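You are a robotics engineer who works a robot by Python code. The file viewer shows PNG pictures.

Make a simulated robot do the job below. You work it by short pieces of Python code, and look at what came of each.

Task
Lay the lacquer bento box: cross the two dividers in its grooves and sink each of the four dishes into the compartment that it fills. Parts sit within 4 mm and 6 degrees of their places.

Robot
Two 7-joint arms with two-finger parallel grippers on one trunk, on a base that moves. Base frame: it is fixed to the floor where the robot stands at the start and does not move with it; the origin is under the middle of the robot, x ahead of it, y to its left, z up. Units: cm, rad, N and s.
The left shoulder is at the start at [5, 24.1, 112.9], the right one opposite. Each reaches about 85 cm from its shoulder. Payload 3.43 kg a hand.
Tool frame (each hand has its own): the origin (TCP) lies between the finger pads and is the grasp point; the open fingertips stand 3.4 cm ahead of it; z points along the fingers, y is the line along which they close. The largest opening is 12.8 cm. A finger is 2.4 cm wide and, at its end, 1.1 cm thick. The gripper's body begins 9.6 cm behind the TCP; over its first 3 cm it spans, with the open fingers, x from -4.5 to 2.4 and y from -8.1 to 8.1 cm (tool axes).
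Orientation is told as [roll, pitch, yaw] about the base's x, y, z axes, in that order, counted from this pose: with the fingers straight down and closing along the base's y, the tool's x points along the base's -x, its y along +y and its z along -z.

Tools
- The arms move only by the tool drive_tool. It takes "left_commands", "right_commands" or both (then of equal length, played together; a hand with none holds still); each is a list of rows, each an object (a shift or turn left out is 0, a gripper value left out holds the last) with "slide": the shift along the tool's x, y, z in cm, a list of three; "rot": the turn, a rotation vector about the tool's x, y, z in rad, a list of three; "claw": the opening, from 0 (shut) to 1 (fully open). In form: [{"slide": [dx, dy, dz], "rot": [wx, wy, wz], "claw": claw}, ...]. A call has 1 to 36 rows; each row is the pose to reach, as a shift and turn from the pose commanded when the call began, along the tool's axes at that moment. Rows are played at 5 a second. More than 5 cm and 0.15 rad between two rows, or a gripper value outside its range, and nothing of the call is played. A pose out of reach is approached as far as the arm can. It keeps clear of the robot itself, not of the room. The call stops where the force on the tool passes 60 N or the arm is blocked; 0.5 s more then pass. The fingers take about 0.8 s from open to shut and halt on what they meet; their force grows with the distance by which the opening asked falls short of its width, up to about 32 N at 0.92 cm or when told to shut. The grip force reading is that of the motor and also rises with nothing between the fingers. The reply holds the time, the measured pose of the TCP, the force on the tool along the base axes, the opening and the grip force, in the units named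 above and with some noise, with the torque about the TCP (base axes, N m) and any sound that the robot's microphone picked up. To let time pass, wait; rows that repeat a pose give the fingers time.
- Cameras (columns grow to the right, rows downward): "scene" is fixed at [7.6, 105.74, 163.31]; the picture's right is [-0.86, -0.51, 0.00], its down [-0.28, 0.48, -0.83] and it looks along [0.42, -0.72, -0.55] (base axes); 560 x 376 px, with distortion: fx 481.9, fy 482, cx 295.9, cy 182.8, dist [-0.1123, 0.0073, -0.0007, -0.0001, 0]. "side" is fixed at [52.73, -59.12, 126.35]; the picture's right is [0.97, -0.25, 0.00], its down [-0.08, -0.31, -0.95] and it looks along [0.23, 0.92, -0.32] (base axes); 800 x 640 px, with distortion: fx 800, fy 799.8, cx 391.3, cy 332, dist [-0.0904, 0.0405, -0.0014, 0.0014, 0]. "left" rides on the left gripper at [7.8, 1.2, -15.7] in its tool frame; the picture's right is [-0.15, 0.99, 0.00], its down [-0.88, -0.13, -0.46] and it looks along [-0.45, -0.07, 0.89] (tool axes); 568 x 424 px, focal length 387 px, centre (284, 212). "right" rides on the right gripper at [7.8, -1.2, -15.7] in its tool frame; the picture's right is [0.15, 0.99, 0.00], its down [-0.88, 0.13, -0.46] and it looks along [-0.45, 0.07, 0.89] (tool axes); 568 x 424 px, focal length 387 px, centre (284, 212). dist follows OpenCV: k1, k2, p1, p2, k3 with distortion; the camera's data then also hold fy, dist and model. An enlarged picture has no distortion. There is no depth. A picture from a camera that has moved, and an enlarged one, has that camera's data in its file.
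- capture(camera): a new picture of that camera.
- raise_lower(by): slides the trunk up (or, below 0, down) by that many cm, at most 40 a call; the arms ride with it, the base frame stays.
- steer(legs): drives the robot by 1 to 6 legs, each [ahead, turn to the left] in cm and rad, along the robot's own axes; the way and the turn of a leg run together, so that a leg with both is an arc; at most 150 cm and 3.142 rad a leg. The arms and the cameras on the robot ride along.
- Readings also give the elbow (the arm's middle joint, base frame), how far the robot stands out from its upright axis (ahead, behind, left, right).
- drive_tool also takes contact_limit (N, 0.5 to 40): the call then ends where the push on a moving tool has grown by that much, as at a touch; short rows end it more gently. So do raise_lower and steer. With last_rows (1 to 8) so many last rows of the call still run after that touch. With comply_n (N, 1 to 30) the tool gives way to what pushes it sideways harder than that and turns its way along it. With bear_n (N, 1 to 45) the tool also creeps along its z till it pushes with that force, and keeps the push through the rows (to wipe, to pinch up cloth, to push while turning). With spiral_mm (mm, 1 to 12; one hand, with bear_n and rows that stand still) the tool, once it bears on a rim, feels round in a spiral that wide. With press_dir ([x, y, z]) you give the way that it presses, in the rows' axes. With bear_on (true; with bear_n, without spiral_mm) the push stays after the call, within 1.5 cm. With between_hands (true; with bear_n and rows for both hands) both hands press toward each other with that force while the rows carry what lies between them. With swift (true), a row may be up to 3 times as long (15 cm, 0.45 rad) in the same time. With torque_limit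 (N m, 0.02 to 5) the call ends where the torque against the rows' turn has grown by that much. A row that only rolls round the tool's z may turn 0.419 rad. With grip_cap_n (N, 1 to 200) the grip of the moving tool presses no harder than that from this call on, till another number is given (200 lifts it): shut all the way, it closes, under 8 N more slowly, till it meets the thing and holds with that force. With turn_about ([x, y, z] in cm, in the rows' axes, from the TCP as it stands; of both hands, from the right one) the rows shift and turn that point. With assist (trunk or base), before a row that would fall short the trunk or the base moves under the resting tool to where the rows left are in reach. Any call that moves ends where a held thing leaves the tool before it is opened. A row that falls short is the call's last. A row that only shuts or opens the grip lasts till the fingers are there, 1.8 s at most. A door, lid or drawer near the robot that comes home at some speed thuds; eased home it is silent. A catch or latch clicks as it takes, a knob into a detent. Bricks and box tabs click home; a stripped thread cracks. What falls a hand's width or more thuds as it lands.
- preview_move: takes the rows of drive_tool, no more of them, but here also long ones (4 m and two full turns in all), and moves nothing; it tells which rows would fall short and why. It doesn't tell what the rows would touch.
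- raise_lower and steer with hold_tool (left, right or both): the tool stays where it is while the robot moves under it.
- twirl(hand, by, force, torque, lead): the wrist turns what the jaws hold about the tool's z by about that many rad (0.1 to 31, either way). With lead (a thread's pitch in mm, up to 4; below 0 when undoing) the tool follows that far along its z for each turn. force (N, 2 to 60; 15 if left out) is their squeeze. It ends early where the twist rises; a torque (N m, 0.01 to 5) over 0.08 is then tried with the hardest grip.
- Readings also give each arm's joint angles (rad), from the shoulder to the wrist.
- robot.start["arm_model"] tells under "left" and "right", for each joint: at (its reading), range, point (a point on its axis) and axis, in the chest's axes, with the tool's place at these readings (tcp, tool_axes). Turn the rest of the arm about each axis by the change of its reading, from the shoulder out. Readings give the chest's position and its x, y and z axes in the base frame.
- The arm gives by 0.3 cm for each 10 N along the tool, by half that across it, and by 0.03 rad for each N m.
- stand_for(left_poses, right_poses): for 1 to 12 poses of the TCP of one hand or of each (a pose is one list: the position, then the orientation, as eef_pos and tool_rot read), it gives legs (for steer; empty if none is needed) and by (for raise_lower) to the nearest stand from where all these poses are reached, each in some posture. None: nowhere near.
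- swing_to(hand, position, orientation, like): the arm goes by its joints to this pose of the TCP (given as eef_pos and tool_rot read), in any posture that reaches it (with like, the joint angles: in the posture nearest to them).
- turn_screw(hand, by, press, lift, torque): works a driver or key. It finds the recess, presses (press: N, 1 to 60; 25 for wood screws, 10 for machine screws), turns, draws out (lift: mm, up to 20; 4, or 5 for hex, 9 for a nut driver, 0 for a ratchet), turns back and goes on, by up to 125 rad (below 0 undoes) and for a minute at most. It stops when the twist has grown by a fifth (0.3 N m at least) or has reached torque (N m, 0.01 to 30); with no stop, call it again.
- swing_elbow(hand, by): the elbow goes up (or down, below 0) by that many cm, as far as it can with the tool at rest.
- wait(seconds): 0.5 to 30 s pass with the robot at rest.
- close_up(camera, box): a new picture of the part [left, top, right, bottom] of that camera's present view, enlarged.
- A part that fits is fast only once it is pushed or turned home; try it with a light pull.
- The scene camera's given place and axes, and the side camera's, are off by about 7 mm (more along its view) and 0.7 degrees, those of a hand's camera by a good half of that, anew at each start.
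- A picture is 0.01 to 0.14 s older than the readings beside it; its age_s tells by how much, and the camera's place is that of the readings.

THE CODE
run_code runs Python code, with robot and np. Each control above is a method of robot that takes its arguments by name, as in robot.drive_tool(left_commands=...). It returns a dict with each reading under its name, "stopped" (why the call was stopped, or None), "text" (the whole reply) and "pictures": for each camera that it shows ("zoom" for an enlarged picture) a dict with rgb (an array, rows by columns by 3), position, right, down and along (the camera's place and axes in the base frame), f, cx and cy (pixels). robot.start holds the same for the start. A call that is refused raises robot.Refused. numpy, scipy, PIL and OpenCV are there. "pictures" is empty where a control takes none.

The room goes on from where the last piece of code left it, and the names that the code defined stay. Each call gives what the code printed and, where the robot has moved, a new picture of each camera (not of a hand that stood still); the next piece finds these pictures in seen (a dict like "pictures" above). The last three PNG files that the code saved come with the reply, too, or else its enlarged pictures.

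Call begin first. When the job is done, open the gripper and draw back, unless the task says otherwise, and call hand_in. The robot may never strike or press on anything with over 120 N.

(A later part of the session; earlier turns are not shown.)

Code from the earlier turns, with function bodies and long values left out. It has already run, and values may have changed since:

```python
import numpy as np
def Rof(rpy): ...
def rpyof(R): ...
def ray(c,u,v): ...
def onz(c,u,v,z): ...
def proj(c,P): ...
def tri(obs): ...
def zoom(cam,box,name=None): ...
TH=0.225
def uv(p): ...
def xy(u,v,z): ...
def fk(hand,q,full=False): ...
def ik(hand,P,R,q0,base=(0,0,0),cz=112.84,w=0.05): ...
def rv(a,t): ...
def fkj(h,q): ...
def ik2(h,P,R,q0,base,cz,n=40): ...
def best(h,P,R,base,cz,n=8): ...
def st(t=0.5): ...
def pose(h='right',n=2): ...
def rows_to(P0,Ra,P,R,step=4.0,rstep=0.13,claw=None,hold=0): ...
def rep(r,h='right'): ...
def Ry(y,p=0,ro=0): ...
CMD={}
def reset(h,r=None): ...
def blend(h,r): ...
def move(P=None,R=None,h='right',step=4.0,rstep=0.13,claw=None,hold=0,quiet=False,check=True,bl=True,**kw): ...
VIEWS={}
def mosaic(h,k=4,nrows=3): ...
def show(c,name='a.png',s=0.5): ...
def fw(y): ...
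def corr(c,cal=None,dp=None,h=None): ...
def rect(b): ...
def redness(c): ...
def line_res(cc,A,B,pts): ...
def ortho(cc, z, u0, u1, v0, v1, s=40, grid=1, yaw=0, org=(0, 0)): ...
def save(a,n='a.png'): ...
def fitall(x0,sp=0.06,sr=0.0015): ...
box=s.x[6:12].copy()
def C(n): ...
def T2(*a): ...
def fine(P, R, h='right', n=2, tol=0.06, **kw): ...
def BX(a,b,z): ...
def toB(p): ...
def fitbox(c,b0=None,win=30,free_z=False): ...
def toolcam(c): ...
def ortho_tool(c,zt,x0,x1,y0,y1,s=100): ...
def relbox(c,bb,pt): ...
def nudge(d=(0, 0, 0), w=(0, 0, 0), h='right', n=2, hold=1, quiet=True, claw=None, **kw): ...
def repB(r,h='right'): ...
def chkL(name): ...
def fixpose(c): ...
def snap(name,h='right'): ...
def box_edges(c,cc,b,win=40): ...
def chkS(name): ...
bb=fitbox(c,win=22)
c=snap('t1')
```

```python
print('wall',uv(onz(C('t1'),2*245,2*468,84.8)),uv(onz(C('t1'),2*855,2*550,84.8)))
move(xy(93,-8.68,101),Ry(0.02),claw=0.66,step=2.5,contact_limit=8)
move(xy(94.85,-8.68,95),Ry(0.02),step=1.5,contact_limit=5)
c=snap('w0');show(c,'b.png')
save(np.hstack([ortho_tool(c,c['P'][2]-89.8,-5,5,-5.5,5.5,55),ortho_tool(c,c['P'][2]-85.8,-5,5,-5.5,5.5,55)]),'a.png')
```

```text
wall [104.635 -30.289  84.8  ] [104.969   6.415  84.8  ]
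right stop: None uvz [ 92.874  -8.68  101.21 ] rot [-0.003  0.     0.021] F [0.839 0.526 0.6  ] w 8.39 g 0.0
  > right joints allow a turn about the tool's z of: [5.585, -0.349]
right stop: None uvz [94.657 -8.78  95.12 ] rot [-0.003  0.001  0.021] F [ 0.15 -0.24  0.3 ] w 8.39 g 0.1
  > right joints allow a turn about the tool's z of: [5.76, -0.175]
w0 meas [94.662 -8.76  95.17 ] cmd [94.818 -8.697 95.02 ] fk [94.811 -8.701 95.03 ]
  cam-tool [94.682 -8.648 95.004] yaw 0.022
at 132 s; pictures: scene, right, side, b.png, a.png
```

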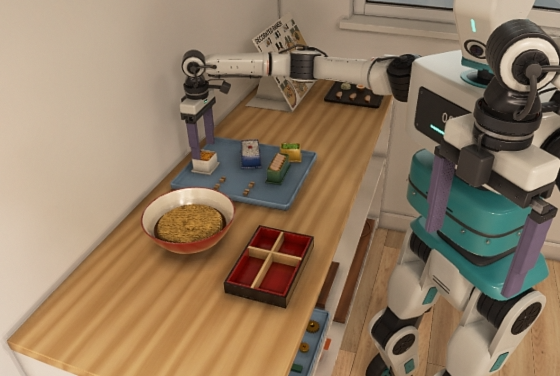

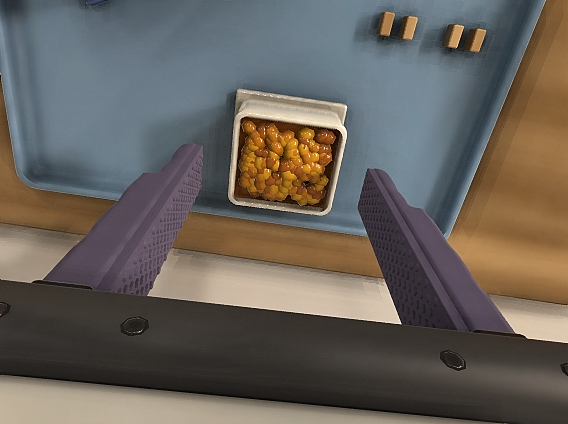

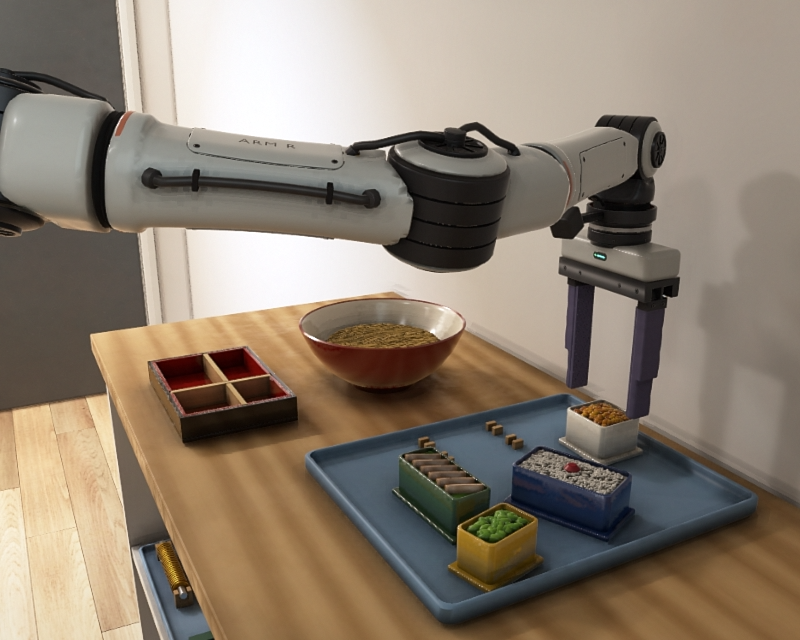

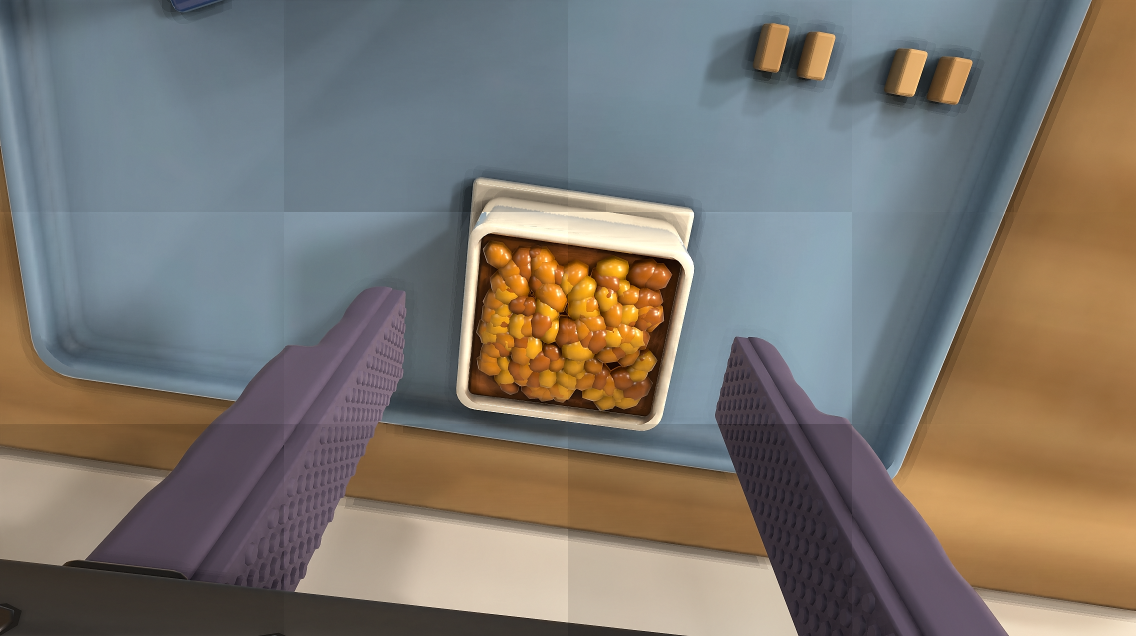

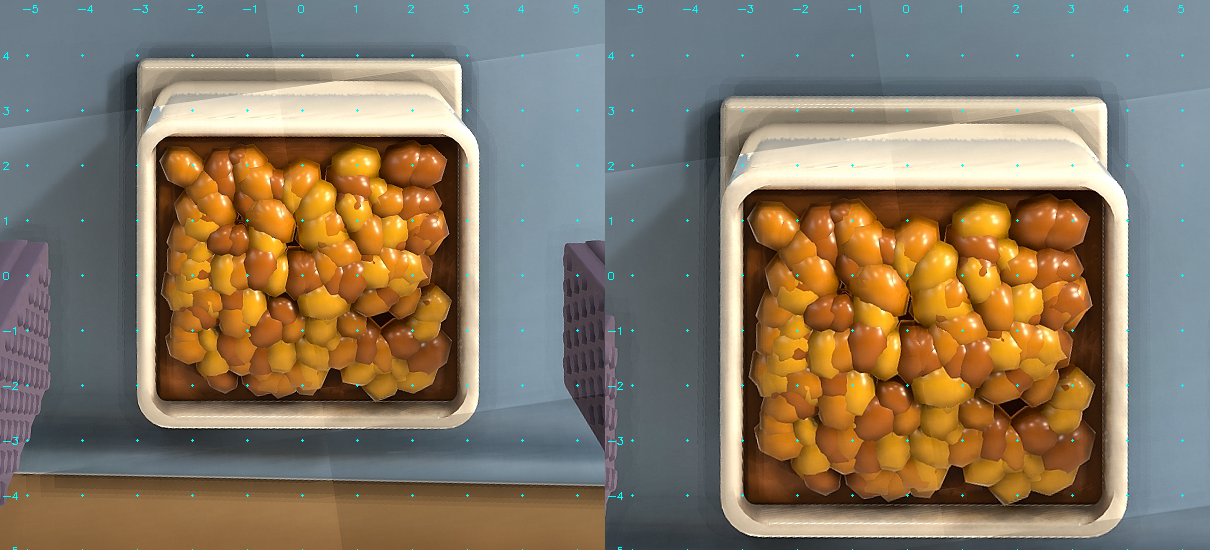

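```python
def pick(dx,dy,dyaw,zt,name,cap=20):
    c=VIEWS[name];P,R,k=CMD['right']
    d=c['R']@np.array([dx,dy,0.]);d[2]=zt-c['P'][2]
    r=move(P+d,rv([0,0,1],dyaw)@R,step=0.7,contact_limit=5)
    if r['stopped']: return None
    r=move(claw=0.0,hold=7,grip_cap_n=cap)
    c=snap(name+'g')
    P=CMD['right'][0].copy()
    r=move(P+[0,0,2],step=0.5,contact_limit=12)
    if r['stopped']: return None
    r=move(P+[0,0,8],step=1.5)
    return snap(name+'h')
c=pick(0.04,0.1,0.0,92.0,'w0')
zt=VIEWS['w0g']['P'][2];print(zt)
save(np.hstack([ortho_tool(c,zt-89.8,-4,4.5,-4.5,4.5,70),ortho_tool(c,zt-85.9,-4,4.5,-4.5,4.5,70)]),'a.png')
print(st(1)['text'])
```

```text
right stop: None uvz [94.776 -8.53  92.02 ] rot [-0.003  0.     0.021] F [-0.518  0.426  0.6  ] w 8.39 g 0.1
  > right joints allow a turn about the tool's z of: [5.76, -0.175]
right stop: None uvz [94.693 -8.532 92.03 ] rot [-0.005  0.     0.021] F [0.217 0.053 0.5  ] w 6.13 g 18.8
  > right joints allow a turn about the tool's z of: [5.76, -0.175]
w0g meas [94.703 -8.534 92.03 ] cmd [94.762 -8.577 92.019] fk [94.831 -8.416 92.007]
  cam-tool [94.694 -8.357 91.902] yaw 0.0236
right stop: None uvz [94.808 -8.568 93.99 ] rot [-0.003  0.     0.021] F [-0.187 -0.368 -2.3  ] w 6.13 g 19.0
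  > right joints allow a turn about the tool's z of: [5.76, -0.175]
right stop: None uvz [ 94.652  -8.666 100.02 ] rot [-0.005  0.     0.021] F [ 0.045  0.195 -1.5  ] w 6.13 g 18.5
  > right joints allow a turn about the tool's z of: [5.76, -0.175]
w0h meas [94.672 -8.67  99.98 ] cmd [ 94.744  -8.592 100.019] fk [94.663 -8.633 99.903]
  cam-tool [94.702 -8.4   99.911] yaw 0.022
91.9022299114553
clock: 140.7
left_eef_pos: [11.74, 54.98, 124.09]
left_tool_rot: [0.0, -0.001, 1.024]
left_force: [-0.5, -0.2, 0.9]
left_mean force: [0.04, -0.14, -0.09]
left_ft_torque: [-0.04, 0.01, 0.02]
left_gripper_width: 12.78
left_finger_force: 0.1
left_joint angles: [-0.286, 2.384, 0.716, 1.735, 2.384, -1.674, 0.625]
left_elbow: [-15.21, 42.12, 143.29]
right_eef_pos: [94.22, 12.67, 99.97]
right_tool_rot: [-0.003, 0.0, 0.246]
right_force: [-0.1, 0.2, -1.3]
right_mean force: [-0.03, 0.22, -1.77]
right_ft_torque: [-0.02, -0.01, -0.01]
right_gripper_width: 6.13
right_finger_force: 18.4
right_joint angles: [1.272, 1.206, -0.97, 0.927, -1.857, 1.759, -2.702]
right_elbow: [70.18, -4.29, 118.38]
trunk travel left (down, up): [-38.2, 1.9]
robot x, y, heading: [16.17, 7.81, 1.022]
stands out: [50.9, 28.0, 51.9, 70.5]
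chest position: [16.2, 7.97, 121.06]
chest axes: [[0.5194, 0.8545, -0.0001], [-0.8545, 0.5194, 0.0002], [0.0002, 0.0, 1.0]]
at 141 s; pictures: scene, right, side, a.png
```

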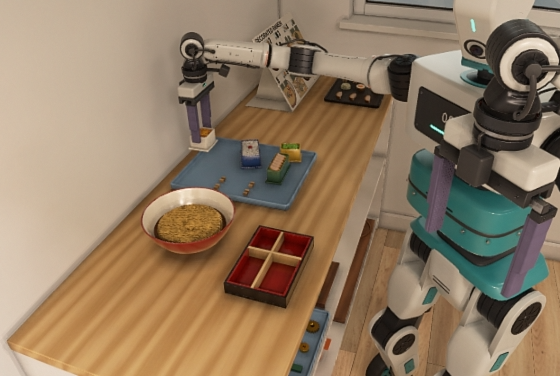

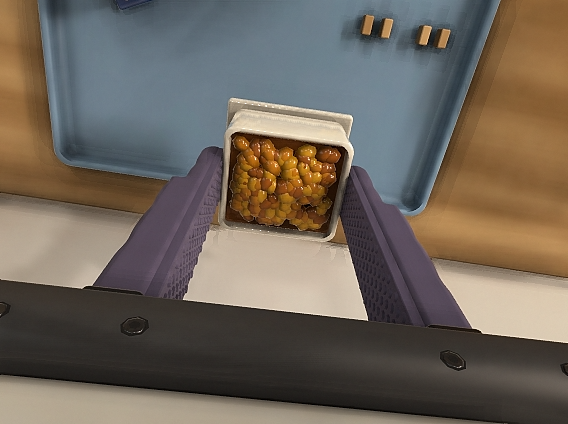

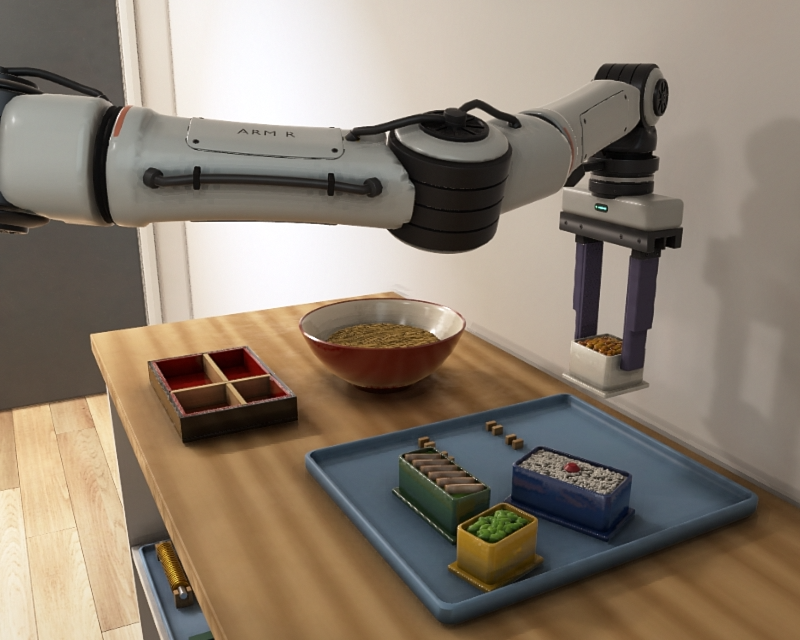

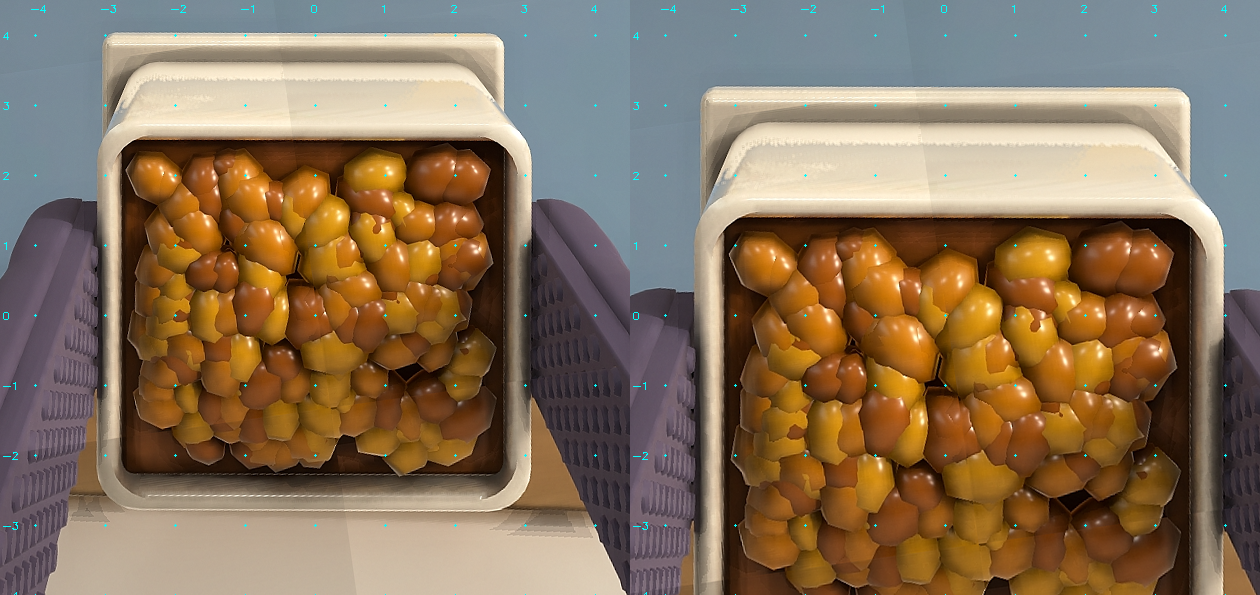

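```python
COMP={'white':(-2.88,-5.915),'yellow':(3.63,-5.915),'blue':(-2.88,3.885),'green':(3.63,3.885)}
def chkD(name,comp,pt,yaw0):
    c=snap(name);bb=fitbox(c,win=25)
    m=relbox(c,bb,pt);dy=(bb[2]+yaw0-(rpyof(c['R'])[2]-TH)+np.pi)%(2*np.pi)-np.pi
    e=np.array(COMP[comp])-m[:2];print('foot',m,'need',e,'yaw',round(dy,4));return c,bb,e,dy,m[2]
move(xy(68,2,100),Ry(0),step=2.5)
move(BX(-2.85,-5.915,99),Ry(box[2]),step=2.5)
move(BX(-2.85,-5.915,95.0),Ry(box[2]),step=1.0,contact_limit=4)
PTW=[0.03,0.0,6.35]
c,bb,e,dy,hz=chkD('w1','white',PTW,0);show(c,'a.png')
z=zoom('side',[150,330,290,440],'b.png')
```

```text
right stop: None uvz [67.998  2.082 99.84 ] rot [-0.004 -0.003  0.003] F [-0.248  0.262 -1.8  ] w 6.13 g 18.9
  > right joints allow a turn about the tool's z of: [4.538, -1.222]
right stop: None uvz [57.972 19.815 99.25 ] rot [ 0.005  0.    -0.015] F [ 0.331 -0.794 -1.6  ] w 6.13 g 19.4
  > right joints allow a turn about the tool's z of: [4.014, -1.745]
right stop: None uvz [58.152 19.795 95.05 ] rot [ 0.008  0.    -0.015] F [ 0.66  -0.254 -1.8  ] w 6.13 g 18.8
  > right joints allow a turn about the tool's z of: [4.189, -1.745]
w1 meas [58.123 19.802 95.05 ] cmd [58.058 19.861 95.008] fk [58.102 19.852 94.893]
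  cam-tool [57.914 19.941 94.956] yaw -0.0165
box [60.942 25.708 -0.014 88.242] [21, 39, 60, 40] res 0.33
foot [-2.984 -5.766  0.364] need [ 0.104 -0.149] yaw 0.0028
at 148 s; pictures: scene, right, side, a.png, b.png
```

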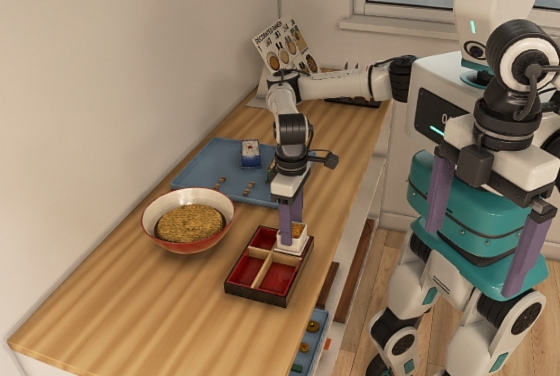

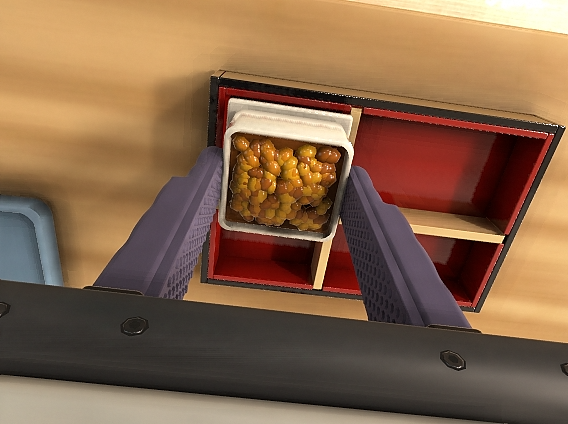

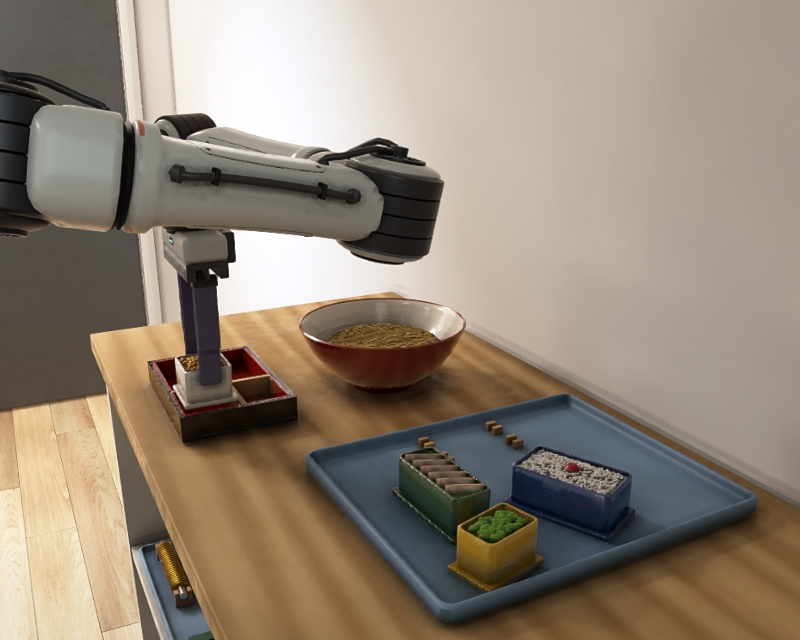

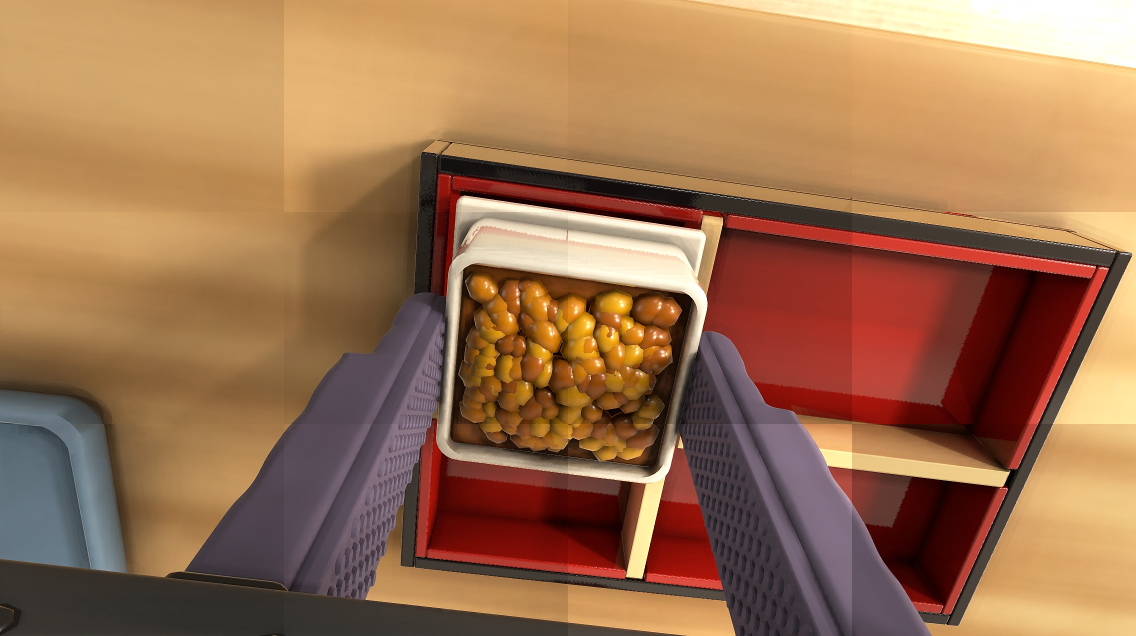

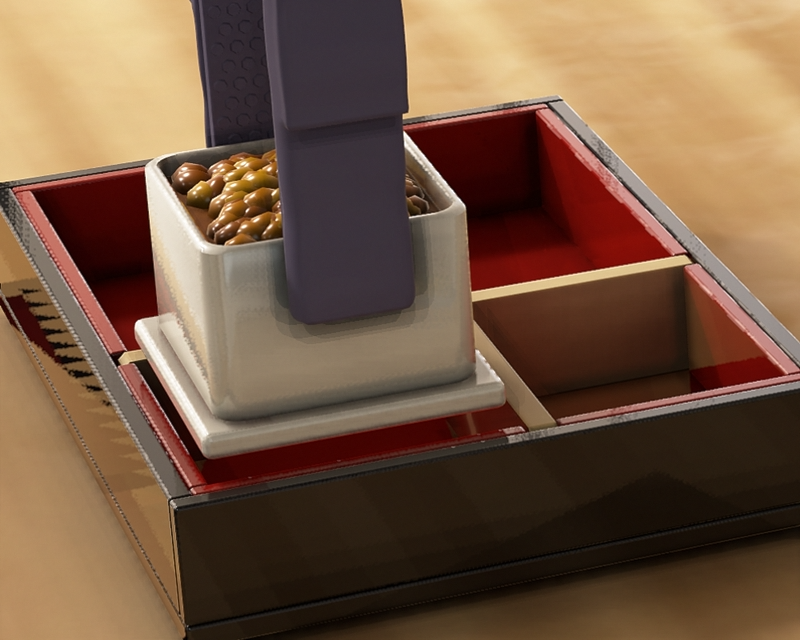

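```python
def servo(name,comp,pt,yaw0,e,dy,hz,n=4,h=0.22):
    for i in range(n):
        if abs(e).max()<0.05 and abs(dy)<0.005 and hz<h+0.15: break
        nudge((0.7*e[0],0.7*e[1],min(0,h-hz)*0.8),(0,0,0.7*dy if abs(dy)>0.003 else 0),n=2,contact_limit=4)
        c,bb,e,dy,hz=chkD(name,comp,pt,yaw0)
    return e,dy,hz
e,dy,hz=servo('w2','white',PTW,0,e,dy,hz)
r=nudge((0.5*e[0],0.5*e[1],-1.0),n=10,contact_limit=4)
c,bb,e,dy,hz=chkD('w3','white',PTW,0)
z=zoom('side',[150,330,290,440],'b.png')
```

```text
stop: None B [-2.802 -6.06  94.85 ] rot [-0.005 -0.002 -0.002] F [-0.309 -0.956 -1.8  ] T [ 0.023 -0.036  0.01 ] w 6.13 19.2
w2 meas [58.088 19.738 94.87 ] cmd [58.129 19.755 94.893] fk [58.1   19.844 94.833]
  cam-tool [57.901 20.001 94.84 ] yaw -0.0136
box [60.876 25.842 -0.012 88.163] [24, 38, 49, 41] res 0.21
foot [-2.938 -5.881  0.327] need [ 0.058 -0.034] yaw 0.0018
stop: None B [-2.937 -6.021 94.85 ] rot [-0.004 -0.002 -0.002] F [-0.113 -0.999 -1.5  ] T [-0.003  0.031  0.02 ] w 6.13 19.0
w2 meas [57.951 19.769 94.85 ] cmd [58.17  19.731 94.807] fk [58.086 19.715 94.699]
  cam-tool [58.032 19.827 94.777] yaw -0.014
box [61.026 25.697 -0.011 88.167] [22, 39, 46, 38] res 0.59
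foot [-2.955 -5.932  0.259] need [0.075 0.017] yaw 0.0033
stop: None B [-2.717 -5.905 94.71 ] rot [-0.004 -0.002 -0.002] F [-0.098  0.021 -1.7  ] T [0.043 0.011 0.03 ] w 6.13 19.3
w2 meas [58.17  19.873 94.7  ] cmd [58.222 19.742 94.776] fk [58.198 19.754 94.592]
  cam-tool [58.136 20.092 94.596] yaw -0.015
box [61.012 25.937 -0.013 88.141] [25, 38, 48, 35] res 0.35
foot [-2.836 -5.902  0.105] need [-0.044 -0.013] yaw 0.0025
stop: None B [-2.79  -6.053 93.8  ] rot [-0.004 -0.002 -0.002] F [-0.132  0.335 -2.2  ] T [-0.037  0.018  0.02 ] w 6.13 19.4
w3 meas [58.088 19.738 93.81 ] cmd [58.2   19.736 93.776] fk [58.173 19.805 93.658]
  cam-tool [58.142 19.863 93.795] yaw -0.0139
box [61.057 25.73  -0.012 88.277] [29, 36, 41, 38] res 0.26
foot [-2.88  -5.914 -0.832] need [-0.    -0.001] yaw 0.0021
at 155 s; pictures: scene, right, side, b.png
```

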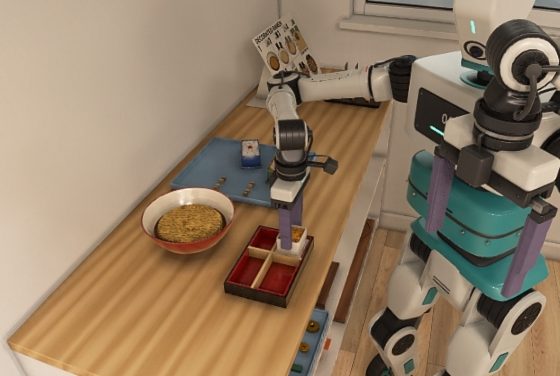

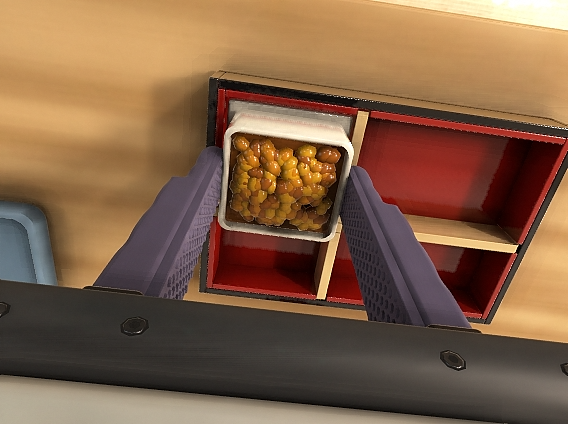

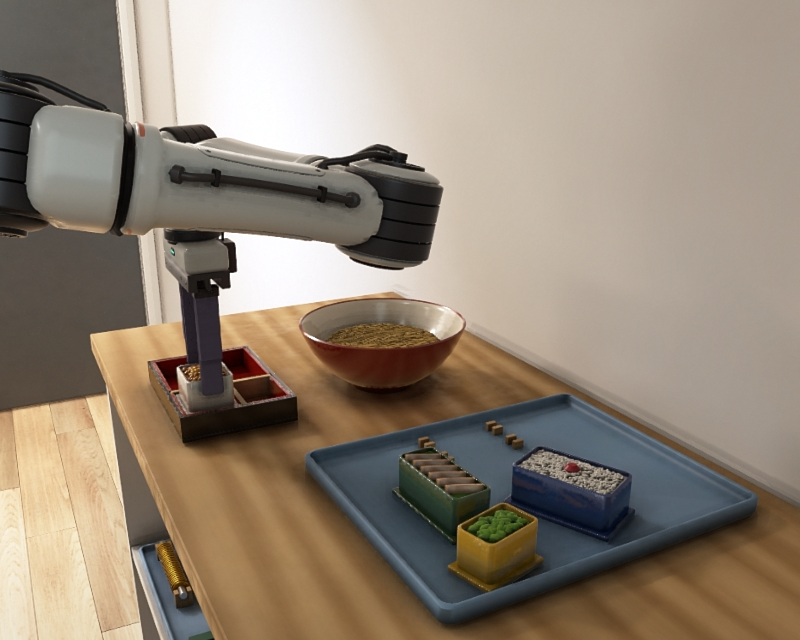

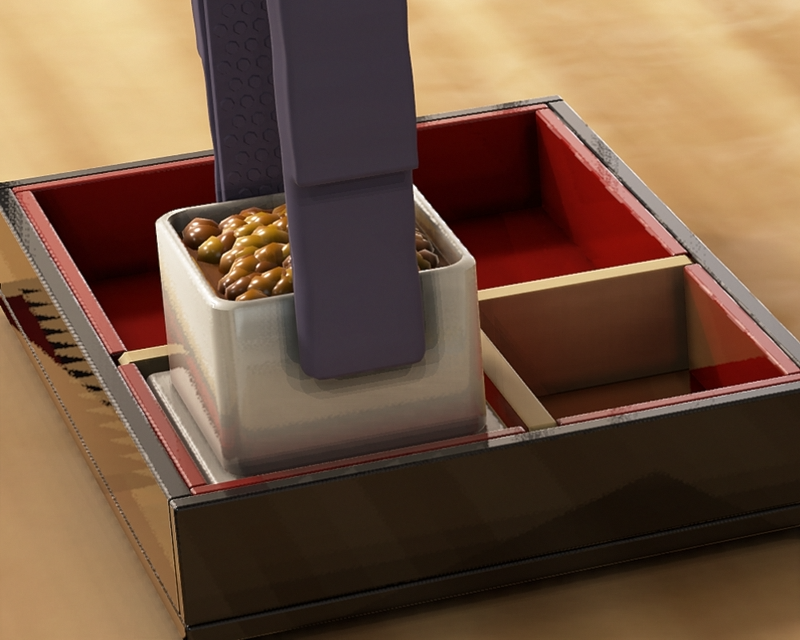

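```python
r=nudge((0,0,-2.2),n=16,contact_limit=5)
c,bb,e,dy,hz=chkD('w4','white',PTW,0)
z=zoom('side',[150,330,290,440],'b.png')
if hz<-2.5:
    nudge((0,0,0),n=1,hold=3,claw=0.58)
    P=CMD['right'][0].copy();move(P+[0,0,4],step=1,contact_limit=5);move(P+[0,0,10],step=2)
    z=zoom('side',[150,330,290,440],'c.png')
    YY=0.27-np.pi/2
    move(xy(66,-5,102),Ry(-0.6),claw=0.66)
    move(xy(71.9,-21.75,100),Ry(YY))
    move(xy(71.9,-21.75,95),Ry(YY),step=1.5,contact_limit=5)
    c=snap('y0')
    save(np.hstack([ortho_tool(c,c['P'][2]-89.8,-5,5,-5.5,5.5,55),ortho_tool(c,c['P'][2]-85.9,-5,5,-5.5,5.5,55)]),'a.png')
```

```text
stop: stopped in row 15 (right hand): the force on the tool changed by as much as was asked; the commanded pose now lies on the row's line, as far along as the tool got B [-2.807 -5.988 92.11 ] rot [-0.005 -0.002 -0.002] F [-0.692 -0.362  0.9  ] T [-0.063 -0.007 -0.02 ] w 6.13 19.0
  > stopped in row 15 (right hand): the force on the tool changed by as much as was asked; the commanded pose now lies on the row's line, as far along as the tool got
w4 meas [58.082 19.801 92.11 ] cmd [58.082 19.801 92.11 ] fk [58.142 19.76  91.873]
  cam-tool [58.103 19.888 91.942] yaw -0.0152
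box [61.073 25.73  -0.013 88.132] [26, 7, 29, 33] res 0.23
foot [-2.91  -5.915 -2.54 ] need [ 0.03 -0.  ] yaw 0.002
stop: None B [-2.568 -6.019 91.99 ] rot [0.    0.    0.005] F [-0.013  0.412  0.1  ] T [ 0.02  -0.004  0.02 ] w 7.43 0.0
right stop: None uvz [58.186 19.808 96.15 ] rot [ 0.    0.   -0.01] F [-0.231 -0.563  1.2  ] w 7.43 g 0.1
  > right joints allow a turn about the tool's z of: [4.189, -1.745]
right stop: None uvz [ 58.013  19.816 101.94 ] rot [-0.001  0.    -0.008] F [-0.766  0.688 -0.2  ] w 7.43 g 0.0
  > right joints allow a turn about the tool's z of: [4.014, -1.745]
right stop: None uvz [ 66.196  -5.302 102.04 ] rot [ 0.004  0.01  -0.598] F [ 0.443 -0.307 -0.2  ] w 8.43 g 0.0
  > right joints allow a turn about the tool's z of: [4.189, -1.745]
right stop: None uvz [ 72.139 -21.691  99.93 ] rot [-0.001  0.006 -1.304] F [-0.554 -0.181  0.4  ] w 8.43 g 0.0
  > right joints allow a turn about the tool's z of: [4.189, -1.745]
right stop: None uvz [ 72.026 -21.645  95.02 ] rot [ 0.001  0.003 -1.302] F [0.449 0.615 0.1  ] w 8.43 g 0.1
  > right joints allow a turn about the tool's z of: [4.189, -1.745]
y0 meas [ 72.022 -21.665  95.04 ] cmd [ 71.921 -21.733  95.003] fk [ 72.035 -21.832  94.89 ]
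  cam-tool [ 71.947 -21.682  94.837] yaw -1.3007
at 170 s; pictures: scene, right, side, b.png, c.png, a.png
```

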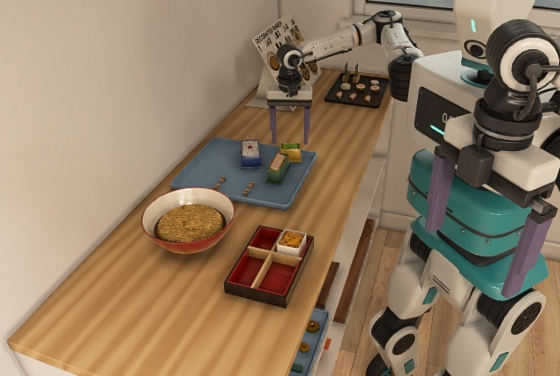

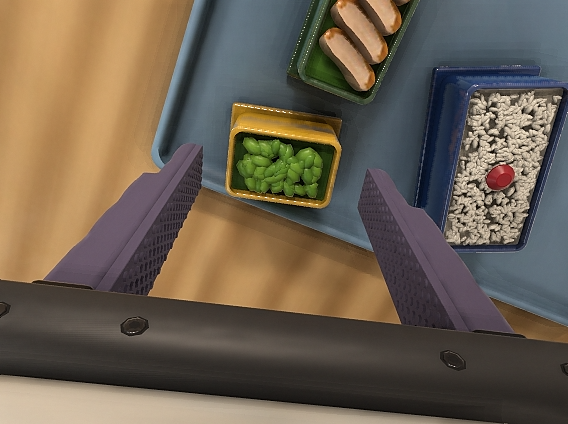

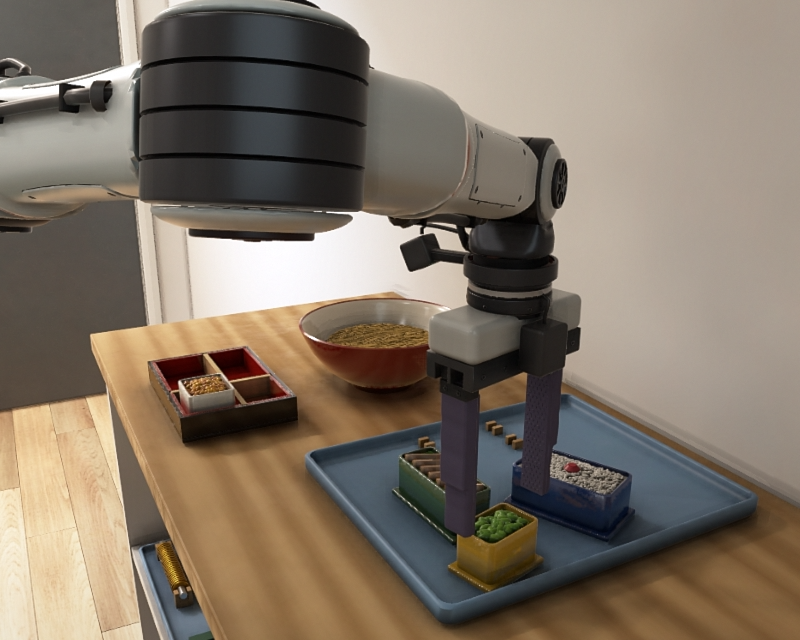

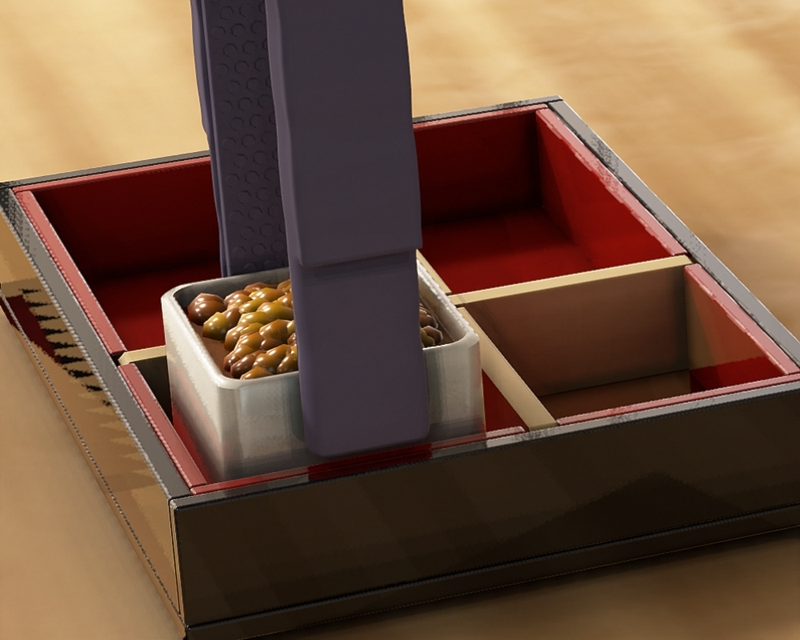

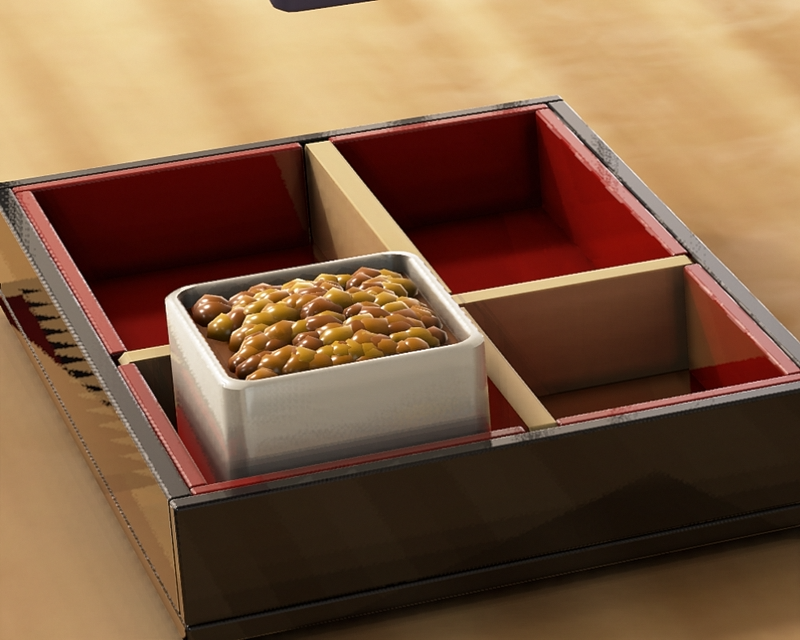

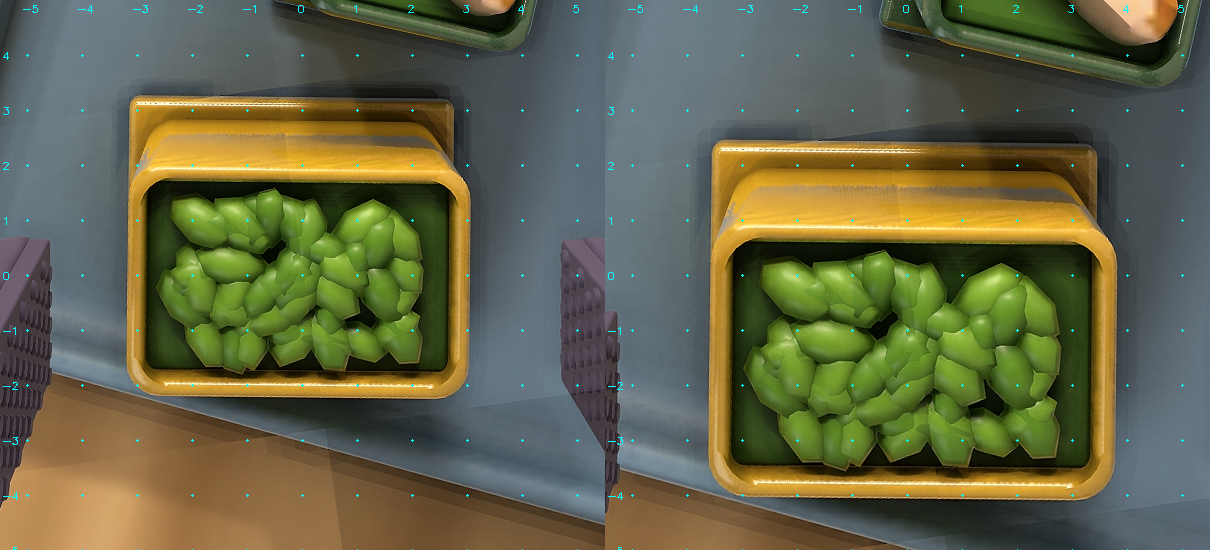

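```python
c=pick(-0.1,-0.07,-0.01,91.9,'y0')
zt=VIEWS['y0g']['P'][2];print(zt)
save(np.hstack([ortho_tool(c,zt-89.8,-4,4.5,-4.5,4.5,70),ortho_tool(c,zt-85.9,-4,4.5,-4.5,4.5,70)]),'a.png')
```

```text
right stop: None uvz [ 71.835 -21.673  92.04 ] rot [ 0.    -0.003 -1.309] F [-0.112 -0.487  0.2  ] w 8.43 g 0.0
  > right joints allow a turn about the tool's z of: [4.014, -1.745]
right stop: None uvz [ 71.727 -21.741  91.97 ] rot [ 0.    -0.003 -1.309] F [0.501 0.398 0.2  ] w 6.14 g 19.0
  > right joints allow a turn about the tool's z of: [4.014, -1.745]
y0g meas [ 71.727 -21.741  91.97 ] cmd [ 71.849 -21.806  92.047] fk [ 71.835 -21.8    91.98 ]
  cam-tool [ 71.725 -21.723  91.89 ] yaw -1.3088
right stop: None uvz [ 71.86  -21.925  93.81 ] rot [ 0.001 -0.003 -1.309] F [-0.496  0.524 -1.9  ] w 6.14 g 19.3
  > right joints allow a turn about the tool's z of: [4.014, -1.745]
right stop: None uvz [ 71.857 -21.935  99.95 ] rot [ 0.001 -0.003 -1.309] F [-1.042 -0.069 -1.1  ] w 6.14 g 19.1
  > right joints allow a turn about the tool's z of: [4.189, -1.745]
y0h meas [ 71.869 -21.886 100.16 ] cmd [ 71.85  -21.827 100.031] fk [ 71.9   -21.983 100.063]
  cam-tool [ 71.966 -21.941  99.866] yaw -1.3086
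91.89018008579265
at 179 s; pictures: scene, right, side, a.png
```

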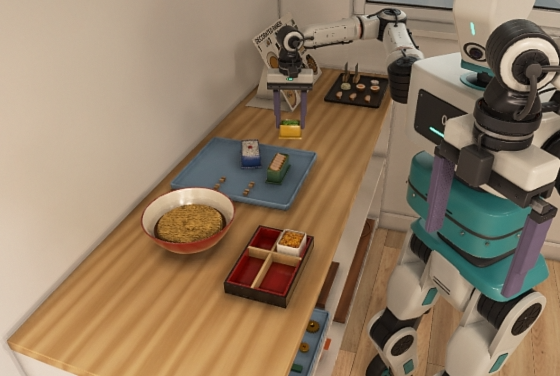

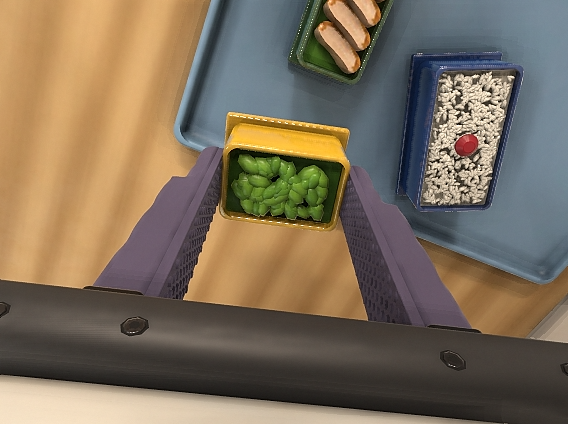

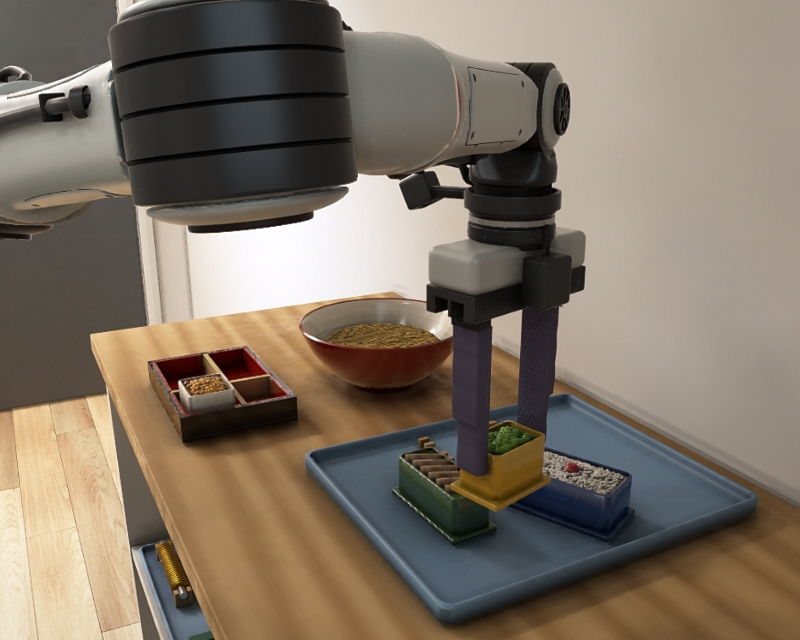

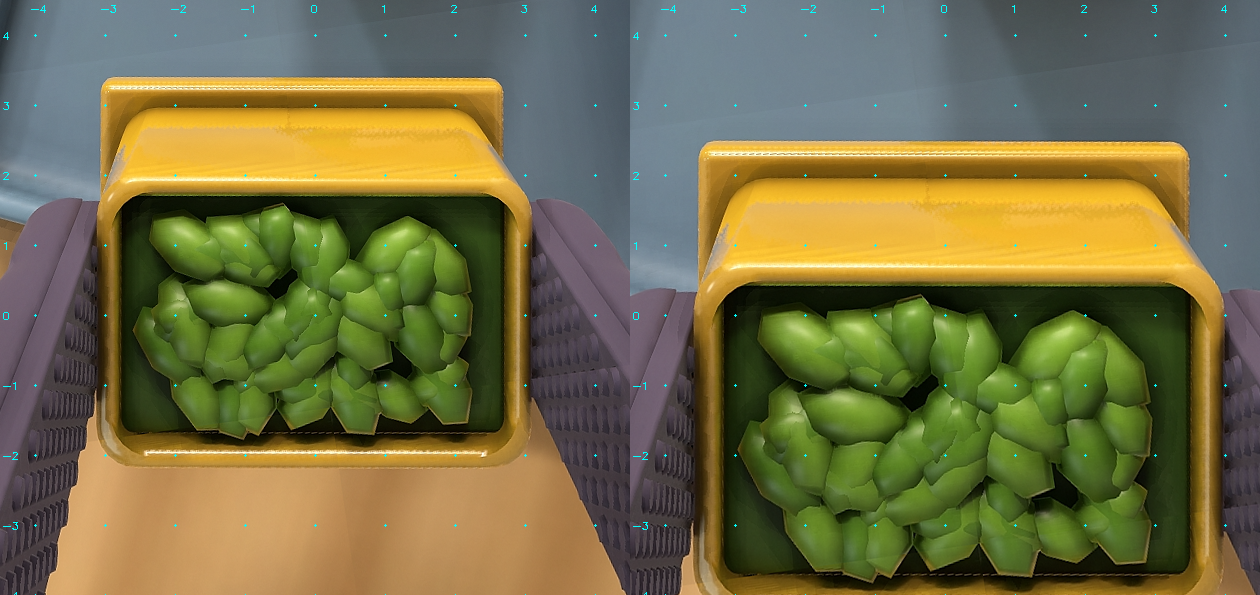

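```python
PTY=[-0.03,-0.02,6.35]
move(xy(68,0,100),Ry(-0.3),step=2.5,rstep=0.09)
move(BX(3.6,-5.9,99),Ry(box[2]+0.004),step=2.5,rstep=0.09)
move(BX(3.6,-5.9,95.05),step=1.0,contact_limit=4)
c,bb,e,dy,hz=chkD('y1','yellow',PTY,0.004)
e,dy,hz=servo('y2','yellow',PTY,0.004,e,dy,hz)
show(VIEWS.get('y2',c),'a.png')
z=zoom('side',[150,330,290,440],'b.png')
```

```text
right stop: None uvz [ 68.068  -0.078 100.01 ] rot [ 0.     0.    -0.298] F [-0.382 -0.323 -1.4  ] w 6.14 g 18.5
  > right joints allow a turn about the tool's z of: [4.363, -1.571]
right stop: None uvz [64.415 19.952 98.94 ] rot [ 0.001 -0.007 -0.009] F [-0.142 -0.173 -1.1  ] w 6.14 g 19.2
  > right joints allow a turn about the tool's z of: [4.363, -1.571]
right stop: None uvz [64.549 19.777 94.99 ] rot [ 0.004 -0.004 -0.007] F [ 0.329  0.54  -2.   ] w 6.14 g 18.9
  > right joints allow a turn about the tool's z of: [4.363, -1.571]
y1 meas [64.547 19.767 95.   ] cmd [64.499 19.803 95.04 ] fk [64.47  19.855 95.003]
  cam-tool [64.534 19.905 94.815] yaw -0.0082
box [61.042 25.737 -0.013 88.203] [2, 24, 29, 0] res 0.08
foot [ 3.615 -5.774  0.262] need [ 0.015 -0.141] yaw -0.0003
stop: None B [ 3.48  -5.963 95.02 ] rot [ 0.006 -0.005  0.006] F [ 0.245  0.663 -0.9  ] T [ 0.008 -0.012 -0.02 ] w 6.14 18.9
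y2 meas [64.37  19.757 95.01 ] cmd [64.508 19.704 95.006] fk [64.445 19.689 95.021]
  cam-tool [64.385 19.797 94.917] yaw -0.0084
box [60.958 25.776 -0.012 88.203] [1, 24, 28, 0] res 0.1
foot [ 3.554 -5.926  0.364] need [0.076 0.011] yaw -0.0
stop: None B [ 3.533 -5.954 94.99 ] rot [ 0.006 -0.005  0.006] F [-0.504 -0.914 -1.9  ] T [-0.047  0.02   0.03 ] w 6.14 19.8
y2 meas [64.421 19.755 94.99 ] cmd [64.561 19.711 94.891] fk [64.412 19.738 94.942]
  cam-tool [64.385 19.798 94.867] yaw -0.0081
box [60.964 25.779 -0.012 88.203] [0, 24, 29, 0] res 0.13
foot [ 3.547 -5.929  0.314] need [0.083 0.014] yaw -0.0001
stop: None B [ 3.468 -5.97  94.97 ] rot [ 0.004 -0.005  0.006] F [ 0.174 -0.14  -1.   ] T [-0.01   0.002 -0.02 ] w 6.14 18.8
y2 meas [64.337 19.744 94.97 ] cmd [64.619 19.721 94.815] fk [64.497 19.742 94.93 ]
  cam-tool [64.58  19.762 94.791] yaw -0.0084
box [61.021 25.665 -0.013 88.203] [2, 24, 26, 0] res 0.19
foot [ 3.675 -5.858  0.238] need [-0.045 -0.057] yaw -0.0003
stop: None B [ 3.515 -6.083 94.85 ] rot [ 0.006 -0.005  0.006] F [ 0.035 -0.314 -0.5  ] T [0.024 0.015 0.01 ] w 6.14 19.1
y2 meas [64.424 19.631 94.86 ] cmd [64.587 19.681 94.801] fk [64.397 19.646 94.957]
  cam-tool [64.41  19.744 94.868] yaw -0.0068
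box [61.002 25.836 -0.01  88.203] [2, 25, 20, 0] res 0.07
foot [ 3.524 -6.046  0.315] need [0.106 0.131] yaw 0.0005
at 191 s; pictures: scene, right, side, a.png, b.png
```

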